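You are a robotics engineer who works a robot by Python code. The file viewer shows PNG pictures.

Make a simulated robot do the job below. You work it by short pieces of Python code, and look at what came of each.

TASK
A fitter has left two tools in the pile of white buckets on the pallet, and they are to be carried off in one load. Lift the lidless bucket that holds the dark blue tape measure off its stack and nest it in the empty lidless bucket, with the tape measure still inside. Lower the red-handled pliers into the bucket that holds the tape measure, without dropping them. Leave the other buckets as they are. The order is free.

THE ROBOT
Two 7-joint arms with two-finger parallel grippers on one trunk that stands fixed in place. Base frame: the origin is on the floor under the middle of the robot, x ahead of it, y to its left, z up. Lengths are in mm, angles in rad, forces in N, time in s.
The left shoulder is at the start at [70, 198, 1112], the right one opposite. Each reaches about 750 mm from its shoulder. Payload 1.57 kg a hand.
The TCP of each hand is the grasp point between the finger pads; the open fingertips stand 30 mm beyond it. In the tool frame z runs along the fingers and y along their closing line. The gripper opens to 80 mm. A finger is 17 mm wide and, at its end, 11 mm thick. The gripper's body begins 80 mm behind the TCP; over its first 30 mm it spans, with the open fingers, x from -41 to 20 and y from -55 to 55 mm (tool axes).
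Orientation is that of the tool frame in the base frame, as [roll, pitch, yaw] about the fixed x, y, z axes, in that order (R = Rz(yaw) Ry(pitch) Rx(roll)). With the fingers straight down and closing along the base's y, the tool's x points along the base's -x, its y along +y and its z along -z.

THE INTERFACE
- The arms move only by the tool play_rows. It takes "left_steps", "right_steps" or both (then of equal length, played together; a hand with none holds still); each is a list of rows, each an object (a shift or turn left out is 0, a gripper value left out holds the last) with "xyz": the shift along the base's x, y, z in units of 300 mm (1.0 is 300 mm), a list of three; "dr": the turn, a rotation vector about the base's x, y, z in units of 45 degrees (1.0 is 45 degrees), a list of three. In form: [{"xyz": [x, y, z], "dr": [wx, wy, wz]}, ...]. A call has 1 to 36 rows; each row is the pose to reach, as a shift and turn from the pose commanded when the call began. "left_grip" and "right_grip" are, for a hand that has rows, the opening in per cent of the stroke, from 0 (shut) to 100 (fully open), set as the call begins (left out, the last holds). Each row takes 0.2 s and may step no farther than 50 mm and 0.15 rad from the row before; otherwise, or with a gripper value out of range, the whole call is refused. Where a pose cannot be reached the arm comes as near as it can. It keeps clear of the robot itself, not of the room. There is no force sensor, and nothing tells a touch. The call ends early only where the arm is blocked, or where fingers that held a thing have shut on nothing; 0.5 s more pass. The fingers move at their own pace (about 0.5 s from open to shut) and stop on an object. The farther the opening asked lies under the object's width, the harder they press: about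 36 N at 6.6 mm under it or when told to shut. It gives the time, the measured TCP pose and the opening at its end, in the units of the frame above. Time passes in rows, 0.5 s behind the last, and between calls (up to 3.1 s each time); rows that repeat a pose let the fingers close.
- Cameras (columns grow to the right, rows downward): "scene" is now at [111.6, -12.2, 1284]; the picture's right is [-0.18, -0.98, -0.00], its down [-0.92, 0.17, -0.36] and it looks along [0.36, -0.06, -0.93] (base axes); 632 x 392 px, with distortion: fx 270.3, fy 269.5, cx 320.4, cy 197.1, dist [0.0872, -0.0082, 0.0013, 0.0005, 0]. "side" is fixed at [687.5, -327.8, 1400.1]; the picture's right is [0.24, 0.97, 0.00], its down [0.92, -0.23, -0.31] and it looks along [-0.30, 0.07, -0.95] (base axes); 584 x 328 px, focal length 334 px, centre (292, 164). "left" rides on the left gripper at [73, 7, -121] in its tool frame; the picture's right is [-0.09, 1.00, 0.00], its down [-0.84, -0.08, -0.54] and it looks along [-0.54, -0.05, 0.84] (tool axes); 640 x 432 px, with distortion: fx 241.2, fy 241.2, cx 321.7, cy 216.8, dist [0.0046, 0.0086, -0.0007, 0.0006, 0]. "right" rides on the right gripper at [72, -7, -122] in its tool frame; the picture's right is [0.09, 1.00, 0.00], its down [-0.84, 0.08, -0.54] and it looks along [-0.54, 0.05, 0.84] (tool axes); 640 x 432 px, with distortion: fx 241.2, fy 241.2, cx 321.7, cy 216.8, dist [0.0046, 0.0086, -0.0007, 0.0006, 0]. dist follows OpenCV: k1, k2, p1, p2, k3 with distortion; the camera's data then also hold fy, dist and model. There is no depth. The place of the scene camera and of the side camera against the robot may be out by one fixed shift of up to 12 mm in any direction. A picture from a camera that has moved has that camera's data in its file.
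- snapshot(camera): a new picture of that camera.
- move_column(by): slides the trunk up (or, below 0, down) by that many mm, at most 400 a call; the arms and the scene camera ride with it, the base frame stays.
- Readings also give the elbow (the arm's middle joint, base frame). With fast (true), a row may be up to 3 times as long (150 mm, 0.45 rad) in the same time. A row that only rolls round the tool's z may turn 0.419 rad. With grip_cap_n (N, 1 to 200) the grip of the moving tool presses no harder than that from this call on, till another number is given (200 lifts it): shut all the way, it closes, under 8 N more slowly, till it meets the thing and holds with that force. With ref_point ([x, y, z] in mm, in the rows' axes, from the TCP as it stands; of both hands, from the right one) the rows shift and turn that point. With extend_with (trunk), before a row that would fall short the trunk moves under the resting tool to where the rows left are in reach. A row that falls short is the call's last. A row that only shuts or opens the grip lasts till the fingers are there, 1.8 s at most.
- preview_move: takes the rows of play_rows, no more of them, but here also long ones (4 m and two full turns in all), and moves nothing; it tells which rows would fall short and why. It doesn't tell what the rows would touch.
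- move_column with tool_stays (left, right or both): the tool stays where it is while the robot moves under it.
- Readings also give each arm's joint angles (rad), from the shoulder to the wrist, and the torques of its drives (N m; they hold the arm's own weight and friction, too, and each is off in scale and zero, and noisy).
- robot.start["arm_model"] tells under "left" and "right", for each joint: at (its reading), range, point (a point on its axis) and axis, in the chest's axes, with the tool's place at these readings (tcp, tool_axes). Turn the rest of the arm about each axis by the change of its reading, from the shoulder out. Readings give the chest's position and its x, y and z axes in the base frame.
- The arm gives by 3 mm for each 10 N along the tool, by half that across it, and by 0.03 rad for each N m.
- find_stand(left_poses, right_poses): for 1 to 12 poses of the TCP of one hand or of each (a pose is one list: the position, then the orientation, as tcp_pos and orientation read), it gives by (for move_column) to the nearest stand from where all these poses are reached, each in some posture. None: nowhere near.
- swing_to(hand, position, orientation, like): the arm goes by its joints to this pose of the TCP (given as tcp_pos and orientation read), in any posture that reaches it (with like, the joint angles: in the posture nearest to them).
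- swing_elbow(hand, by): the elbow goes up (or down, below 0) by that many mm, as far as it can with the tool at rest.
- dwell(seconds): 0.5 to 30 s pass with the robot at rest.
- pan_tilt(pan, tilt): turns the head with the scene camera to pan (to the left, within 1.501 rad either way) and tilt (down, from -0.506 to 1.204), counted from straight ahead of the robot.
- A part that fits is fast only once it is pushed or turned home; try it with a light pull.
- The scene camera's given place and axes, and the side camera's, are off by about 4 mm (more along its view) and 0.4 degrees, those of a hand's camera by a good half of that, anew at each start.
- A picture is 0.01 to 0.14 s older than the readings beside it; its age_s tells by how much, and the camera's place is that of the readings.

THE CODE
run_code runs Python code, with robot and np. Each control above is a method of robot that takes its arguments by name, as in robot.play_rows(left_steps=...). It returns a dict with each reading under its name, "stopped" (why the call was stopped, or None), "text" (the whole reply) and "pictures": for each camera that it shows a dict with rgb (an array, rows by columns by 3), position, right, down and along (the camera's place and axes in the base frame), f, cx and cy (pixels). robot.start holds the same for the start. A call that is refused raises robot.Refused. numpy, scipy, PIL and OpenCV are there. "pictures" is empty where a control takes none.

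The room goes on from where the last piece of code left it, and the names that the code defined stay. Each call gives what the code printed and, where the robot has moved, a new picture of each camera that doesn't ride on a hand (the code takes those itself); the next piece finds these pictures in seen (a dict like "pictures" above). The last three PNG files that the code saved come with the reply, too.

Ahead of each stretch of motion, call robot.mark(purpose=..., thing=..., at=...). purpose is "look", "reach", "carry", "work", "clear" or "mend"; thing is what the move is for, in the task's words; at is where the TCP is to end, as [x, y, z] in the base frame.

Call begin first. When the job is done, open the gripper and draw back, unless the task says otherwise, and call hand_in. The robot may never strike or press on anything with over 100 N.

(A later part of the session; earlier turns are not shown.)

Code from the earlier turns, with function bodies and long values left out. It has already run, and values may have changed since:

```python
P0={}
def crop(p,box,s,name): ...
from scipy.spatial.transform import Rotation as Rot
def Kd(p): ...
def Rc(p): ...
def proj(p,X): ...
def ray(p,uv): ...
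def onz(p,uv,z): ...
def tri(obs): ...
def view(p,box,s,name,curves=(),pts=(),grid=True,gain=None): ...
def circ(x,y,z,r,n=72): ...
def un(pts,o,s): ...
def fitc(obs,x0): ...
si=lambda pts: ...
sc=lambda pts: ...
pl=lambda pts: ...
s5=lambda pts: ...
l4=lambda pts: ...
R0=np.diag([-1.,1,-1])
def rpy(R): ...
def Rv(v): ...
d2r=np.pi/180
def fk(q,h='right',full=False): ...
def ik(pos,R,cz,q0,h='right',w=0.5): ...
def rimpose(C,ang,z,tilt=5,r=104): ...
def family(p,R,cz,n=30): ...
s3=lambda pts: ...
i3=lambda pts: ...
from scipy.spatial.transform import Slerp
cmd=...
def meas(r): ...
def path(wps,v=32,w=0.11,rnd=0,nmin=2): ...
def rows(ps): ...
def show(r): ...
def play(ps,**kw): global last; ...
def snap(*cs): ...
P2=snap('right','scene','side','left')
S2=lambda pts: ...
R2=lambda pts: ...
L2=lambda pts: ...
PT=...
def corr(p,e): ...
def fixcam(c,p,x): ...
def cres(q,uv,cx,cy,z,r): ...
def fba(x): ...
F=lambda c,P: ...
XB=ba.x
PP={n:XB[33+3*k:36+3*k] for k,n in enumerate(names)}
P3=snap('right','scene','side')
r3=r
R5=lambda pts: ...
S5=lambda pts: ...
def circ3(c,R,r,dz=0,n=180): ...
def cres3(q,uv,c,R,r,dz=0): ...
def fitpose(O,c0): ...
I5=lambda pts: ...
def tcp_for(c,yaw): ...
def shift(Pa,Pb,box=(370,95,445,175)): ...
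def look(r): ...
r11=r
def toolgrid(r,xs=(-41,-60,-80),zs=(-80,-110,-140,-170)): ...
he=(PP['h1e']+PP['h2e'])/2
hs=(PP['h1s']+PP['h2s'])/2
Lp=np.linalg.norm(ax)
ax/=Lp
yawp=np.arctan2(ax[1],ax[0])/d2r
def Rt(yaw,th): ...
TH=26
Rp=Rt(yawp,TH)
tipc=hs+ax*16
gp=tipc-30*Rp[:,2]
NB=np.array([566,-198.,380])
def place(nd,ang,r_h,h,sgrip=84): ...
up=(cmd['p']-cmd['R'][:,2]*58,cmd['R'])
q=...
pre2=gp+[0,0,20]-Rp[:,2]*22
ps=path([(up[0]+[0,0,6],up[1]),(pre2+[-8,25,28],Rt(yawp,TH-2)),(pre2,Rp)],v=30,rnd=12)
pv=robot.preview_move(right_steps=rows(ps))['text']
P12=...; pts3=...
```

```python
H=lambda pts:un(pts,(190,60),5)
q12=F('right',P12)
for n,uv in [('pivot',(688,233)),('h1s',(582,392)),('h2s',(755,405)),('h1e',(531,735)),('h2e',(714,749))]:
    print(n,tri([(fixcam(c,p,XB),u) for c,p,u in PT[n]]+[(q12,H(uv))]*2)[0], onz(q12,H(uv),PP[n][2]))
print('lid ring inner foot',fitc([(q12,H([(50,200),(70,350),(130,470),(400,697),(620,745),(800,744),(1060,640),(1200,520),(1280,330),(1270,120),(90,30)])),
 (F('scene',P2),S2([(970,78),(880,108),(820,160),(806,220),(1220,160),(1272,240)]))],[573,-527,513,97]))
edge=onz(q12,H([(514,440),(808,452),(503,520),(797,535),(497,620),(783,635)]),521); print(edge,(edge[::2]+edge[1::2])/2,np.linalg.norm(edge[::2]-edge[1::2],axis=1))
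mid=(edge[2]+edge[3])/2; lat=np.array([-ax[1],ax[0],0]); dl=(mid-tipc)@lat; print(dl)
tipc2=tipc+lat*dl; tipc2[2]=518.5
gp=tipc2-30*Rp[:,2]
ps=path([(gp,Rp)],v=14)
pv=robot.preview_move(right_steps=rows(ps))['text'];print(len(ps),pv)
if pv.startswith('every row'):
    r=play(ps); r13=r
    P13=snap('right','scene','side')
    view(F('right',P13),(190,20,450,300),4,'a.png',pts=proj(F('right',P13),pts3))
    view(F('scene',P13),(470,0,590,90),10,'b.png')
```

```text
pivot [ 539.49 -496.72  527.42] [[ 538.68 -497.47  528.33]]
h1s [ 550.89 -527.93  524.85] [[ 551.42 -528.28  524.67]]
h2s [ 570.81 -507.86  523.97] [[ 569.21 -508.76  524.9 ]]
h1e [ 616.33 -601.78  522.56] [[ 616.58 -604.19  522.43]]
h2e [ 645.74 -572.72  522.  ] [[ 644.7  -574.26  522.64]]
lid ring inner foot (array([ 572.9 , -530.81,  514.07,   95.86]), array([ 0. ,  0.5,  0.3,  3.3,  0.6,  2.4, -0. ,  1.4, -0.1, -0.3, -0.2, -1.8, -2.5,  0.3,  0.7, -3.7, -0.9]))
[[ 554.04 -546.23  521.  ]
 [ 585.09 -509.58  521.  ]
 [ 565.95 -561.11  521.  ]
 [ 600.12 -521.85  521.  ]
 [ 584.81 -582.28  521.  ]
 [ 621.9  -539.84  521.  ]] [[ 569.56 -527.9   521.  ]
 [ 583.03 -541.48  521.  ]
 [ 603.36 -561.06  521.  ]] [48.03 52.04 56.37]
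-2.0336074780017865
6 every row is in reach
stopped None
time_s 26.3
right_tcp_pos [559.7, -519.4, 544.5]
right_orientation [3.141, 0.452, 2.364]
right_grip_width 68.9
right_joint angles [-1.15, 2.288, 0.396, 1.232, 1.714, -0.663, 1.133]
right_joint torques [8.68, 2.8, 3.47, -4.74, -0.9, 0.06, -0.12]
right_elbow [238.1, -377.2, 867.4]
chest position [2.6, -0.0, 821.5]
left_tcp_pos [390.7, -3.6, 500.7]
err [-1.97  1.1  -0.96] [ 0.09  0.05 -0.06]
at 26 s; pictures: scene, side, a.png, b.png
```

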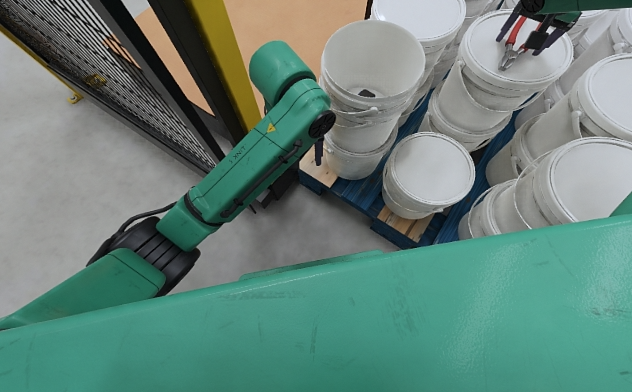

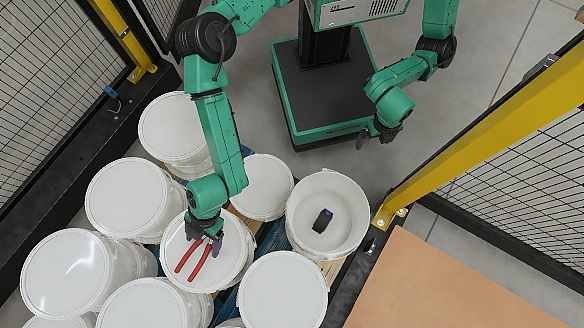

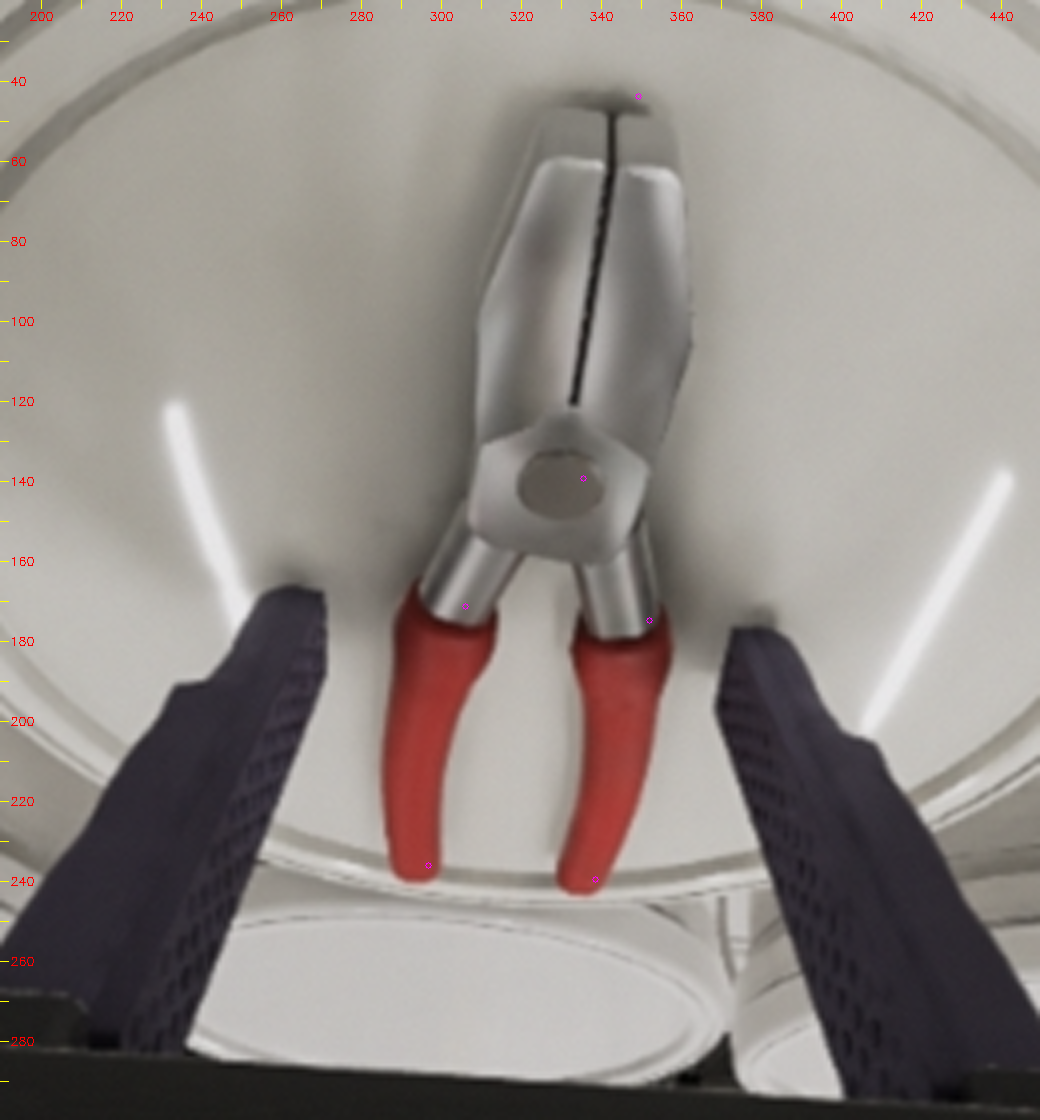

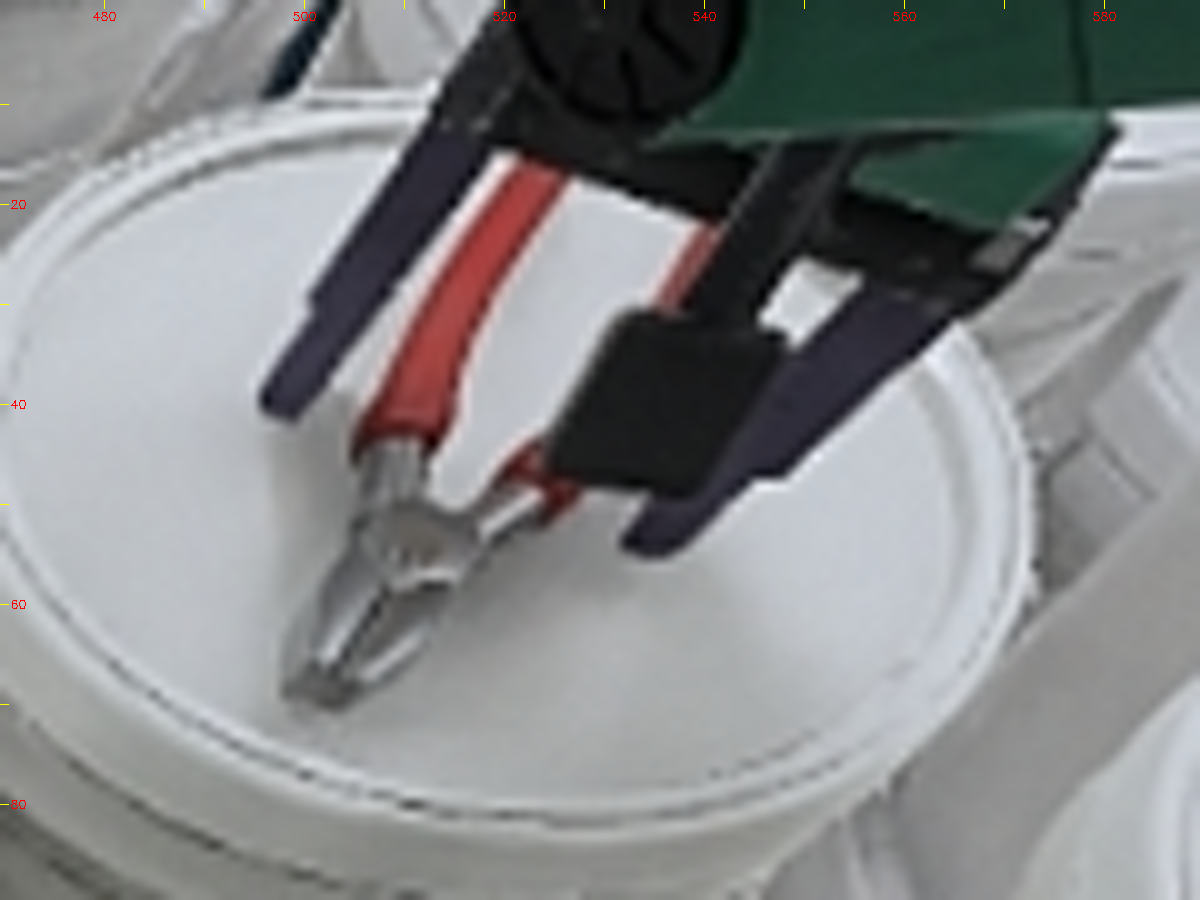

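```python
g2=gp+[0,0,-1.3]
r=play([(g2,Rp)]*3,right_grip=0); r14=r
P14=snap('right')
view(F('right',P14),(190,20,450,300),4,'b.png',pts=proj(F('right',P14),pts3))
if r['right_grip_width']>25 and not r['stopped']:
    robot.mark(purpose='carry',thing='red-handled pliers',at=place(43,66,27,0)[0].tolist())
    r=play(path([(g2+[0,0,45],Rp)],v=18)); r15=r
    P15=snap('right','scene','side')
    view(F('right',P15),(190,20,450,300),4,'a.png',pts=proj(F('right',P15),pts3+[0,0,45]))
```

```text
stopped None
time_s 27.4
right_tcp_pos [559.6, -519.6, 544.6]
right_orientation [-3.141, 0.458, 2.365]
right_grip_width 48.1
right_joint angles [-1.152, 2.288, 0.394, 1.234, 1.707, -0.658, 1.14]
right_joint torques [7.83, 3.49, 3.15, -2.74, -0.42, 0.18, -0.01]
right_elbow [240.2, -379.8, 868.9]
chest position [1.2, -1.0, 821.5]
left_tcp_pos [390.6, -3.5, 500.8]
err [-2.07  0.9   0.44] [-0.19 -0.15 -0.03]
stopped None
time_s 28.9
right_tcp_pos [559.8, -519.1, 587.8]
right_orientation [-3.14, 0.452, 2.364]
right_grip_width 48.6
right_joint angles [-1.0, 2.271, 0.363, 1.286, 1.744, -0.75, 1.087]
right_joint torques [9.91, 5.48, 4.18, -5.98, -1.5, 0.25, -0.03]
right_elbow [224.5, -382.4, 888.1]
chest position [2.5, -1.9, 821.7]
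left_tcp_pos [390.9, -3.8, 500.6]
err [-1.87  1.4  -1.36] [ 0.01  0.13 -0.11]
at 29 s; pictures: scene, side, b.png, a.png
```

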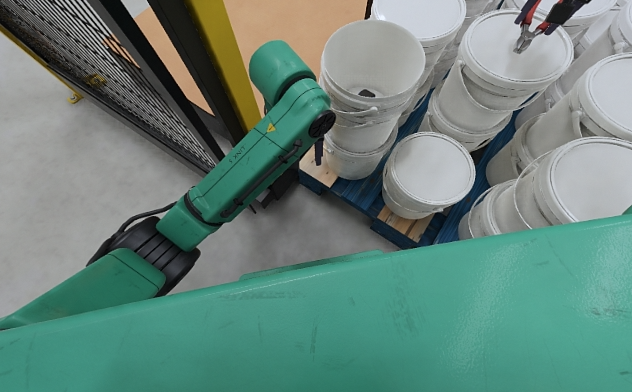

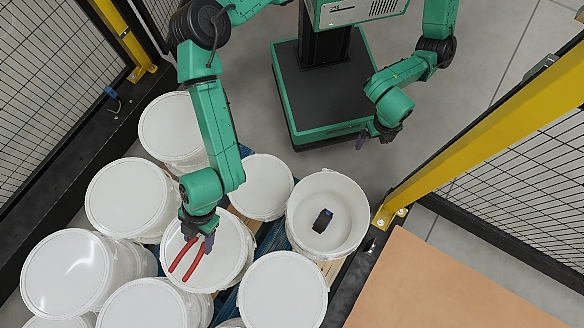

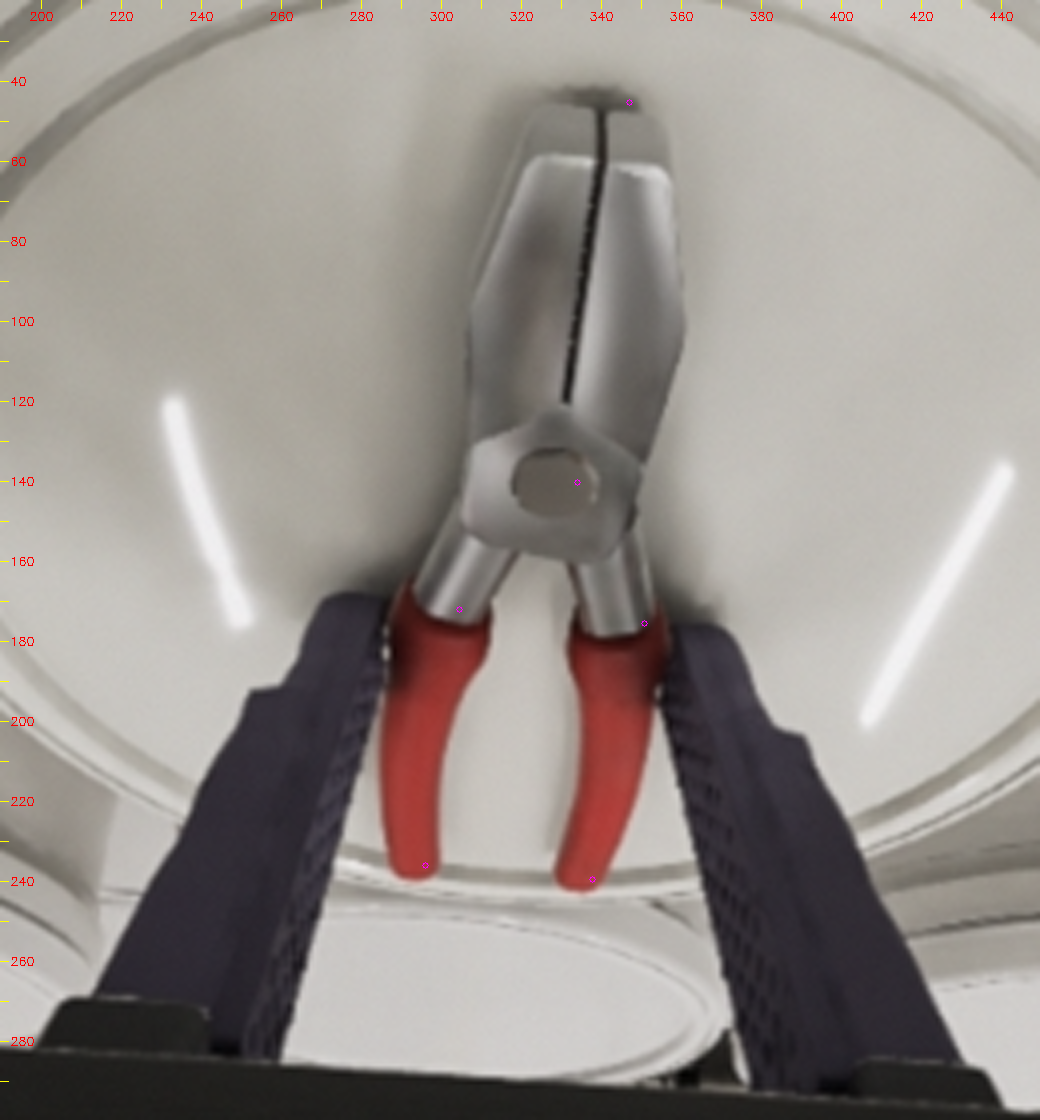

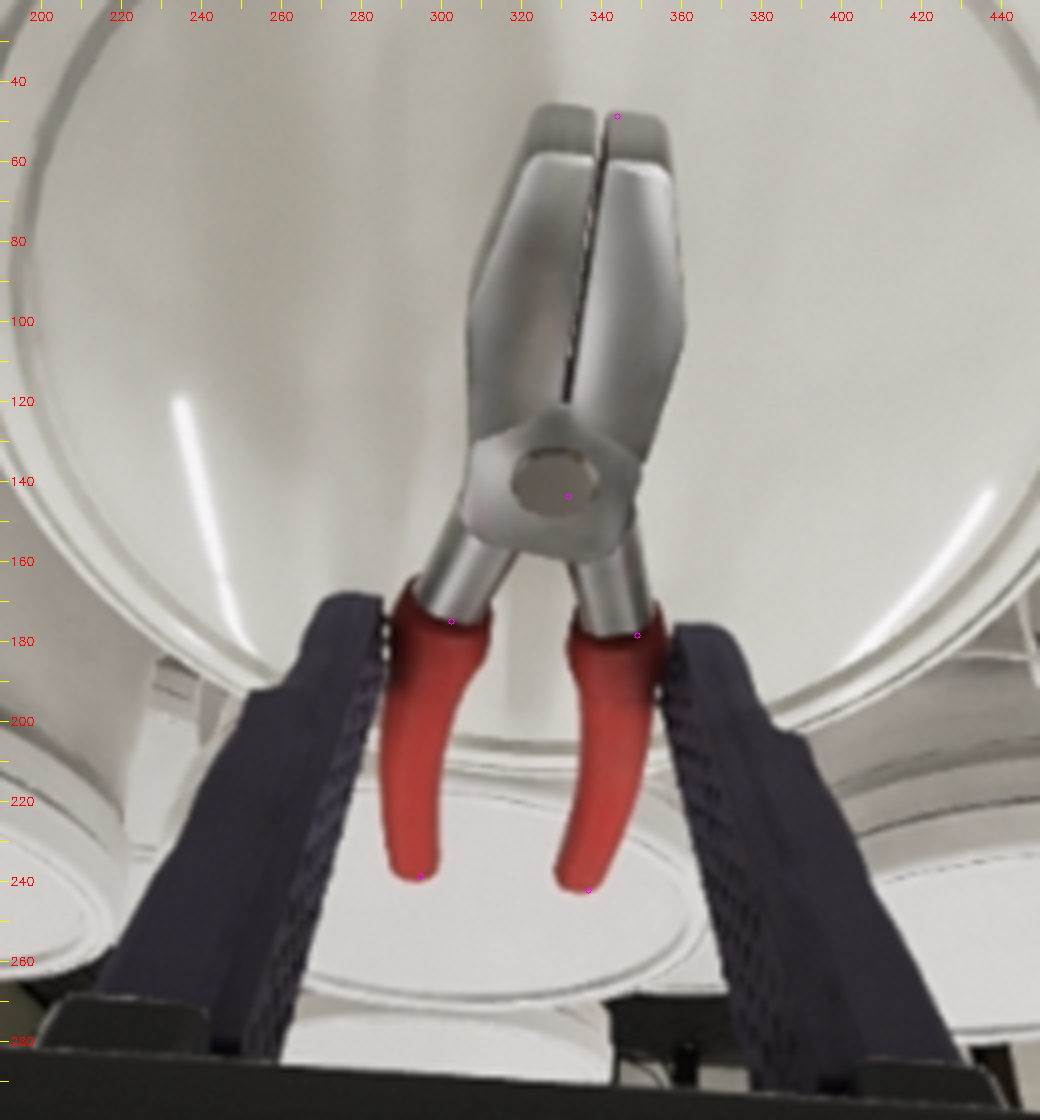

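```python
p14,R14=meas(r14)
G=lambda pts:un(pts,(190,20),4)
q14=F('right',P14)
print(onz(q14,G([(601,108)]),517),onz(q14,G([(600,158)]),525),onz(q14,G([(413,868),(581,879)]),521))
W={'nose':[509.6,-469.2,521],'h1':[614.5,-600.5,520.5],'h2':[643.8,-571.3,520.5],'piv':[539,-497.5,521]}
PTL={k:R14.T@(np.array(v)-p14) for k,v in W.items()}; print(PTL)
hm=(PTL['h1']+PTL['h2'])/2
th_m=np.degrees(np.arccos(-R14[2,2])); print(th_m,np.linalg.norm(hm-PTL['nose']))
NB=np.array([565.5,-197.5,380])
def place2(ang,r_h,h,nd=43):
    n=np.array([np.cos(nd*d2r),np.sin(nd*d2r),0]); R=Rt(nd+180,th_m-ang)
    return NB+n*r_h+[0,0,6+h]-R@hm,R
def where(p,R): return {k:p+R@v for k,v in PTL.items()}
def rep(p,R):
    n=np.array([np.cos(43*d2r),np.sin(43*d2r),0]); t=np.array([-n[1],n[0],0])
    print({k:np.array([(v-NB)@n,(v-NB)@t,v[2]-NB[2]]).round(1).tolist() for k,v in where(p,R).items()})
pe,Re=place2(68,29,192)
sl=Slerp([0,1],Rot.from_matrix([cmd['R'],Re]))
m1=cmd['p']+(pe-cmd['p'])*0.55; m1[2]=pe[2]-2
ps=path([(m1,sl(0.55).as_matrix()),(pe,Re)],v=26,w=0.11,rnd=30)
for p,R in ps:
    w=where(p,R); print(p,[(round(np.linalg.norm(v[:2]-NB[:2])),round(v[2])) for v in w.values()])
rep(pe,Re)
pv=robot.preview_move(right_steps=rows(ps))['text'];print(len(ps),pv)
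ok=all(v[2]>568 or np.linalg.norm(v[:2]-NB[:2])>150 and v[2]>545 for p,R in ps for v in where(p,R).values()); print(ok)
if ok and pv.startswith('every row'):
    r=play(ps); r16=r; rep(*meas(r))
    P16=snap('right','scene','side')
    def lookp(r,P):
        w=np.array(list(where(*meas(r)).values())); cv=[circ(*NB[:2],554,104,180),circ(*NB[:2],380,90.5,180)]
        view(F('right',P),(120,0,520,330),3,'a.png',curves=cv,pts=proj(F('right',P),w))
        view(F('side',P),(265,150,395,275),8,'b.png',curves=cv,pts=proj(F('side',P),w))
        view(F('scene',P),(290,0,490,150),5,'c.png',curves=cv,pts=proj(F('scene',P),w))
    lookp(r,P16)
```

```text
[[ 510.4  -470.99  517.  ]] [[ 510.99 -471.47  525.  ]] [[ 618.17 -606.99  521.  ]
 [ 647.09 -575.86  521.  ]]
{'nose': array([ 74.11,   0.9 , -10.22]), 'h1': array([-75.32, -19.19,  64.01]), 'h2': array([-75.71,  22.17,  64.18]), 'piv': array([37.51,  1.33,  7.82])}
26.24148742884163 167.06688032042732
[ 562.3  -513.96  592.02] [(269, 570), (401, 566), (378, 566), (294, 569)]
[ 563.56 -500.88  597.74] [(252, 578), (389, 567), (368, 569), (279, 576)]
[ 565.45 -481.26  606.32] [(227, 591), (370, 570), (352, 574), (256, 586)]
[ 567.34 -461.64  614.9 ] [(203, 604), (350, 572), (335, 578), (234, 597)]
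[ 569.23 -442.02  623.48] [(179, 617), (329, 575), (318, 582), (212, 608)]
[ 571.11 -422.39  632.07] [(156, 631), (308, 578), (300, 586), (190, 619)]
[ 573.   -402.77  640.64] [(134, 645), (285, 580), (281, 590), (169, 630)]
[ 574.89 -383.15  649.2 ] [(113, 659), (262, 583), (261, 593), (148, 642)]
[ 576.78 -363.53  657.57] [(93, 672), (238, 586), (241, 597), (128, 653)]
[ 578.67 -343.91  665.1 ] [(75, 685), (213, 589), (220, 599), (109, 663)]
[ 580.56 -324.29  670.57] [(59, 696), (187, 590), (198, 600), (91, 671)]
[ 582.45 -304.67  673.42] [(46, 703), (161, 589), (175, 598), (74, 677)]
[ 584.34 -285.05  674.47] [(39, 709), (134, 586), (152, 595), (60, 680)]
[ 586.23 -265.43  674.86] [(39, 714), (106, 583), (129, 591), (48, 683)]
[ 588.12 -245.81  675.12] [(46, 719), (79, 581), (105, 588), (42, 686)]
[ 590.01 -226.19  675.37] [(56, 723), (51, 579), (82, 585), (44, 689)]
[ 591.9  -206.57  675.61] [(67, 727), (22, 578), (60, 582), (51, 691)]
[ 593.78 -186.95  675.86] [(79, 730), (8, 578), (42, 580), (63, 693)]
[ 595.04 -173.87  676.03] [(87, 732), (26, 578), (36, 578), (71, 695)]
[ 595.67 -167.33  676.11] [(91, 733), (36, 578), (36, 578), (76, 695)]
{'nose': [91.1, 0.6, 353.1], 'h1': [29.1, 20.7, 198.2], 'h2': [28.9, -20.7, 197.8], 'piv': [75.8, 0.2, 315.3]}
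20 every row is in reach
True
stopped None
time_s 33.3
right_tcp_pos [594.0, -167.5, 674.2]
right_orientation [-3.141, -0.73, 0.752]
right_grip_width 48.6
right_joint angles [-0.798, 2.44, 0.609, 1.717, 2.342, -0.438, 2.836]
right_joint torques [9.98, 2.53, 6.52, -5.22, -0.84, 0.68, 0.01]
right_elbow [228.2, -346.4, 944.8]
chest position [2.7, -2.4, 821.6]
left_tcp_pos [390.9, -3.6, 500.5]
err [-1.67 -0.17 -1.91] [ 0.06 -0.03  0.11]
{'nose': [89.7, 1.7, 351.2], 'h1': [27.8, 21.7, 196.3], 'h2': [27.7, -19.7, 195.9], 'piv': [74.5, 1.2, 313.4]}
at 33 s; pictures: scene, side, a.png, b.png, c.png
```

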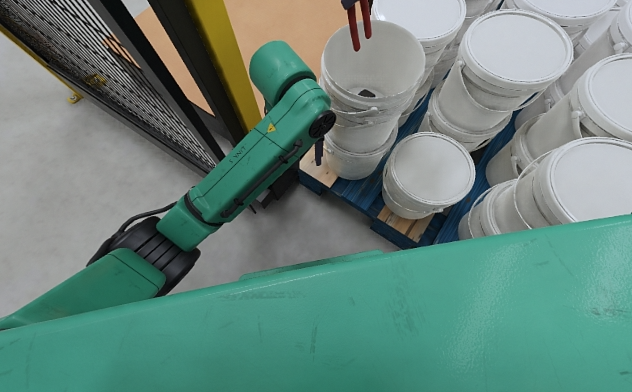

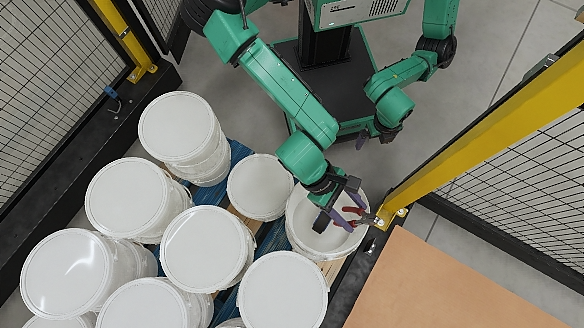

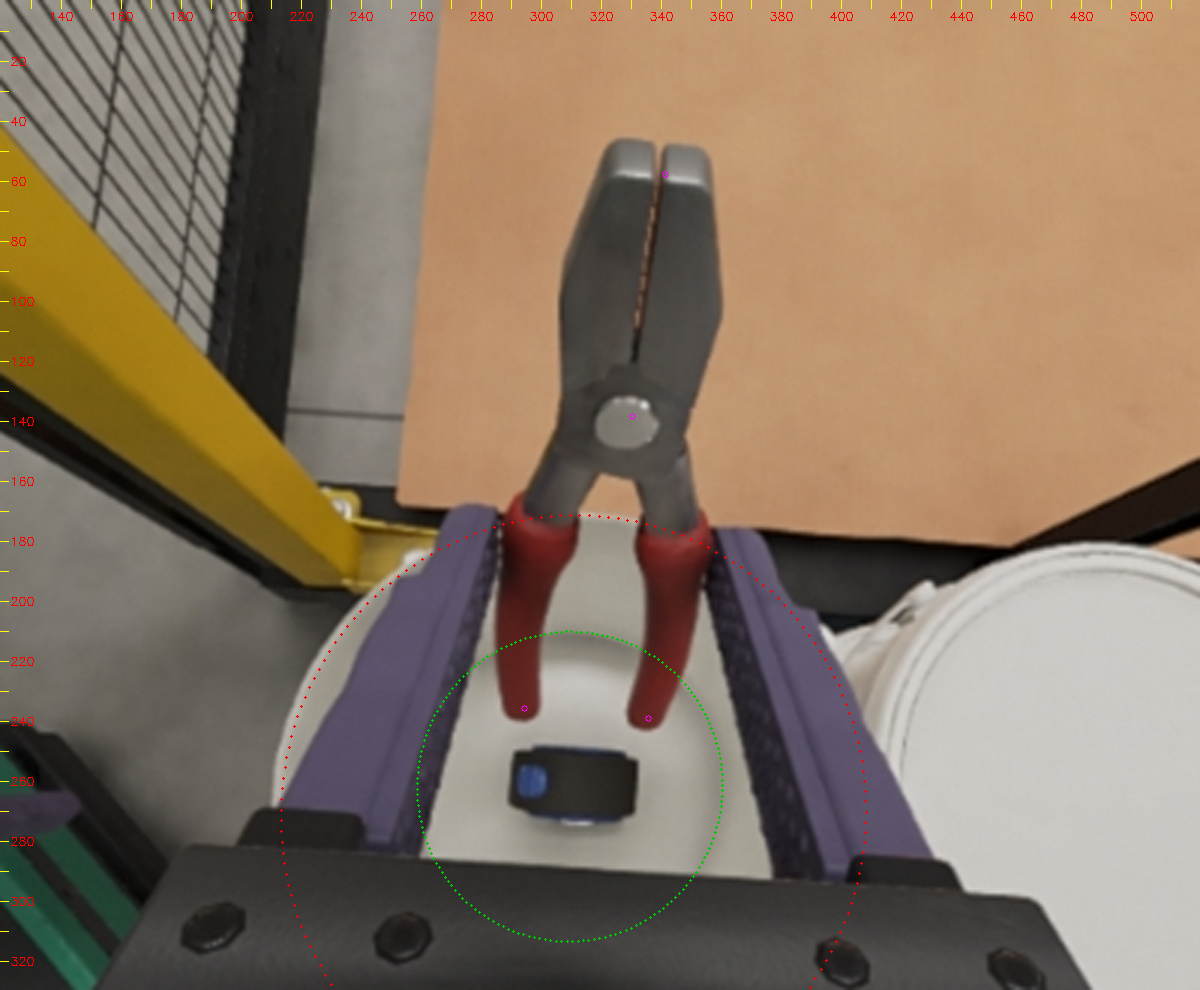

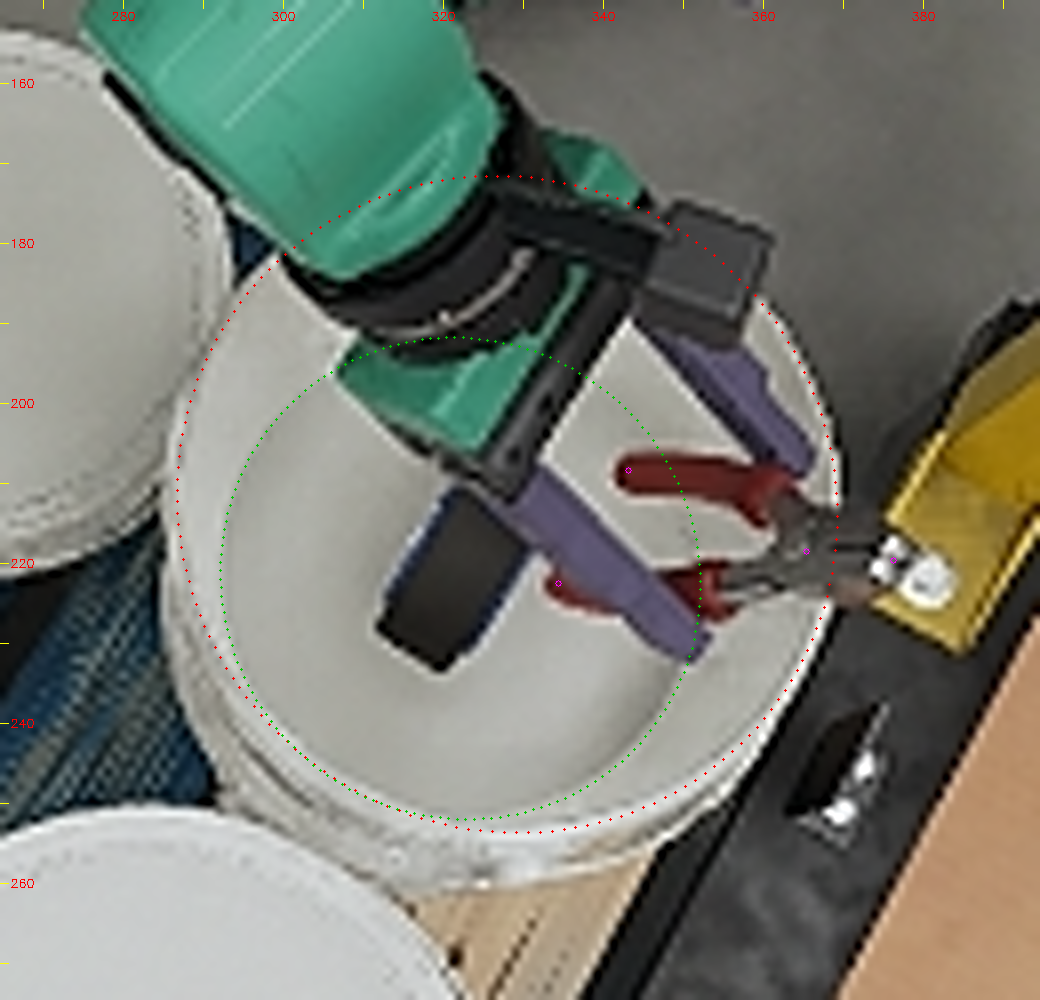

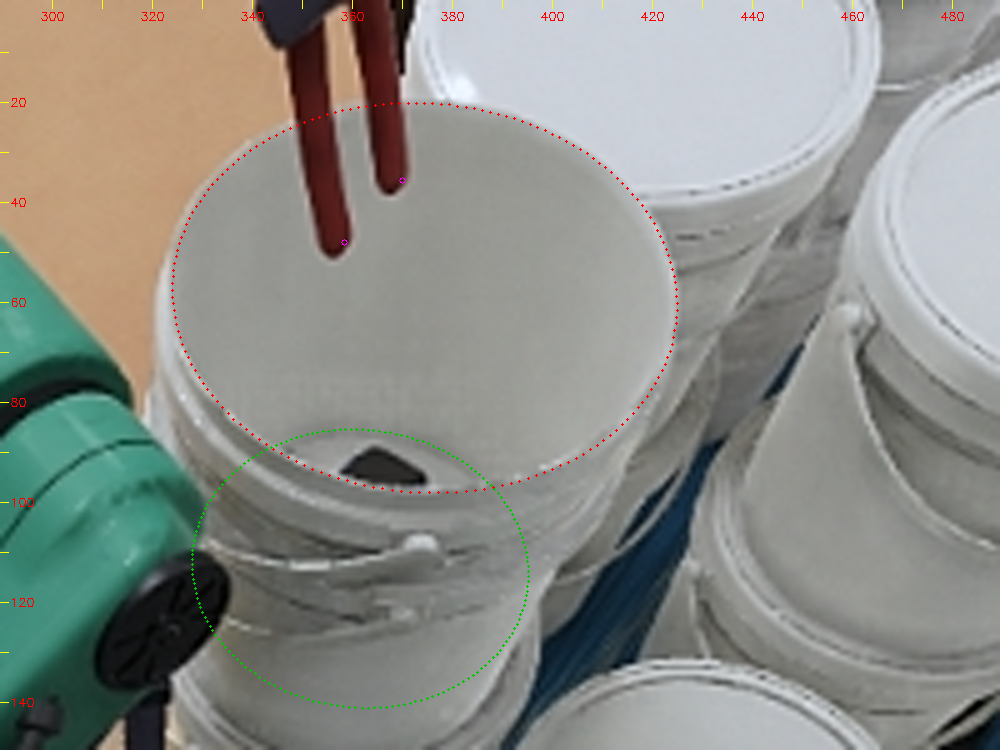

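```python
robot.mark(purpose='carry',thing='red-handled pliers',at=place2(65,26,0)[0].tolist())
r=robot.move_column(by=-115); show(r); r17=r
cmd['p']=cmd['p']+[0,0,-115]; print(meas(r)[0]-cmd['p']); rep(*meas(r))
P17=snap('right','scene','side'); lookp(r,P17)
print(robot.preview_move(right_steps=rows([place2(68,30,25),place2(65,26,-3)]))['text'])
```

```text
stopped None
time_s 35.2
right_tcp_pos [595.1, -167.4, 560.0]
right_orientation [-3.14, -0.73, 0.751]
right_grip_width 48.6
right_joint angles [-0.799, 2.443, 0.609, 1.709, 2.353, -0.442, 2.829]
right_joint torques [10.0, 2.76, 5.9, -5.11, -0.99, 0.81, -0.09]
right_elbow [231.9, -344.6, 833.5]
chest position [2.4, 0.1, 707.3]
left_tcp_pos [390.5, -2.0, 386.2]
[-0.57 -0.07 -1.11]
{'nose': [90.6, 0.9, 237.0], 'h1': [28.7, 21.1, 82.1], 'h2': [28.6, -20.3, 81.7], 'piv': [75.3, 0.5, 199.2]}
every row is in reach
at 35 s; pictures: scene, side, a.png, b.png, c.png
```

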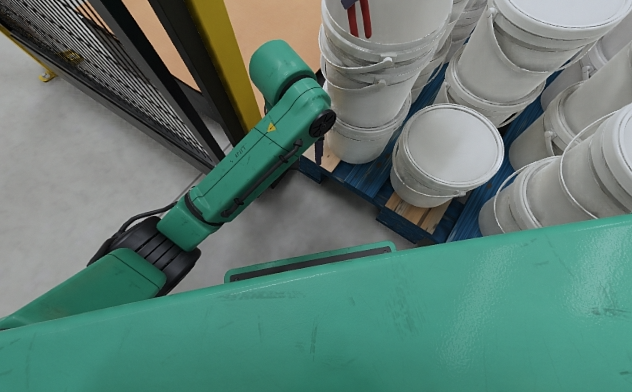

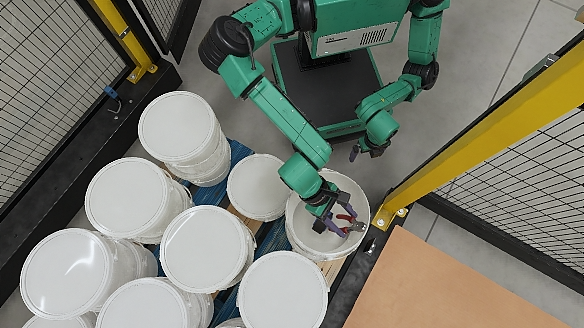

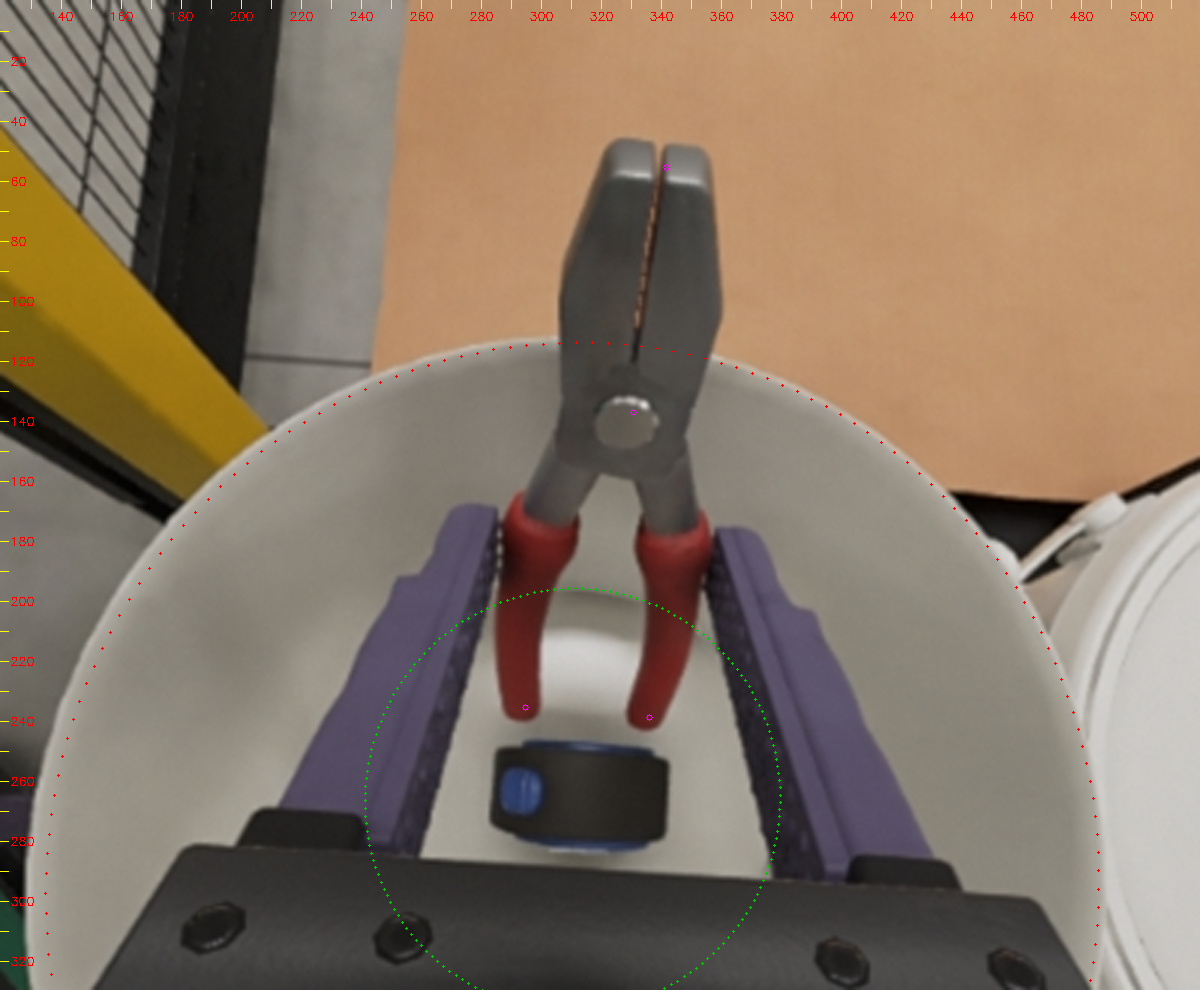

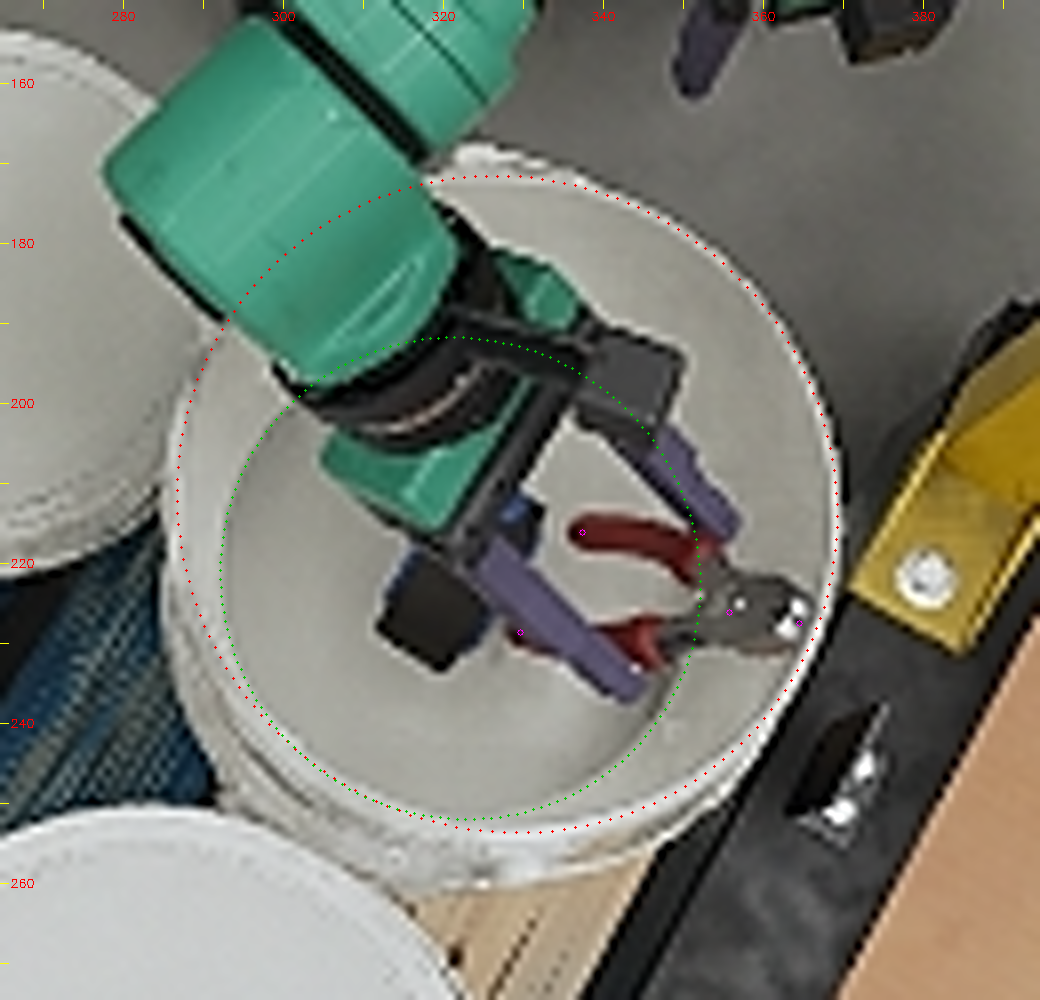

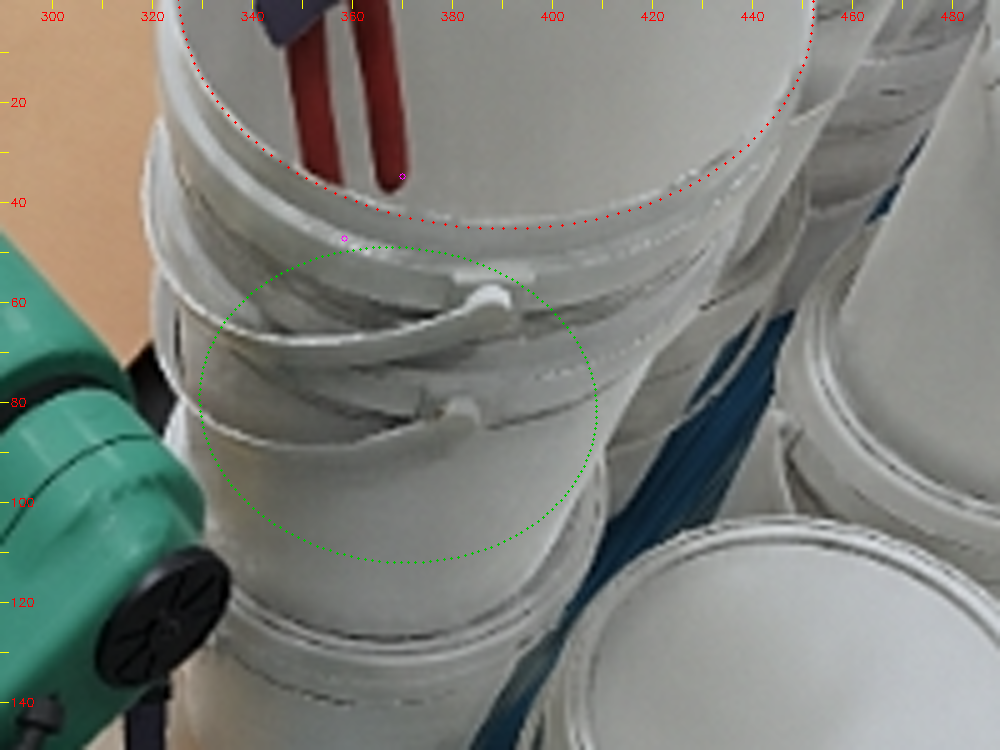

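```python
def redend(P):
    a=P['right']['rgb'].astype(int); m=(a[...,0]-a[...,1]>28)&(a[...,0]-a[...,2]>28); m[:215]=0; m[:,:275]=0; m[:,355:]=0; m[275:]=0
    ys,xs=np.nonzero(m); return np.array([xs.mean(),ys.mean(),len(ys)])
print(redend(P17))
r=play(path([place2(67.5,28.5,28),place2(66,27,12)],v=14)); rep(*meas(r)); P=snap('right'); print(redend(P))
e0=(meas(r)[0]-cmd['p'])[2]
if e0<1.5 and not r['stopped']:
  for h in [6,1,-4]:
    p,R=place2(65.3,26.5,h)
    r=play([((cmd['p']+p)/2,R),(p,R)]); rep(*meas(r)); P=snap('right'); print(h,redend(P))
    if r['stopped'] or (meas(r)[0]-cmd['p'])[2]>1.6 or abs(redend(P)[1]-redend(P17)[1])>0.6: break
r18=r; P18=snap('right','scene','side'); lookp(r,P18)
view(F('right',P18),(250,30,400,300),4,'c.png')
```

```text
[317.3  227.06 736.  ]
stopped None
time_s 37.0
right_tcp_pos [596.2, -166.7, 493.3]
right_orientation [-3.14, -0.697, 0.752]
right_grip_width 48.6
right_joint angles [-0.956, 2.494, 0.59, 1.67, 2.321, -0.33, 2.813]
right_joint torques [10.83, 2.0, 5.59, -4.65, -0.89, 0.63, 0.0]
right_elbow [253.0, -335.9, 811.5]
chest position [2.6, 0.1, 707.3]
left_tcp_pos [390.2, -2.1, 385.3]
err [-0.51 -0.34 -2.27] [ 0.17 -0.08  0.14]
{'nose': [93.7, 0.7, 168.7], 'h1': [26.7, 20.9, 15.9], 'h2': [26.7, -20.5, 15.5], 'piv': [77.2, 0.3, 131.4]}
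[317.15 222.84 452.  ]
stopped None
time_s 37.7
right_tcp_pos [595.1, -165.7, 488.1]
right_orientation [3.14, -0.688, 0.755]
right_grip_width 48.6
right_joint angles [-0.967, 2.508, 0.581, 1.665, 2.318, -0.318, 2.819]
right_joint torques [10.68, 1.3, 5.93, -4.74, -0.91, 0.64, -0.1]
right_elbow [255.3, -332.7, 807.1]
chest position [2.6, 0.1, 707.3]
left_tcp_pos [390.2, -2.1, 385.3]
err [-2.11  0.19 -1.26] [ 0.2  -0.31  0.2 ]
{'nose': [94.1, 2.4, 163.1], 'h1': [25.7, 22.1, 10.8], 'h2': [25.7, -19.3, 10.5], 'piv': [77.3, 1.9, 125.9]}
6 [317.99 222.14 411.  ]
at 38 s; pictures: scene, side, a.png, b.png, c.png
```

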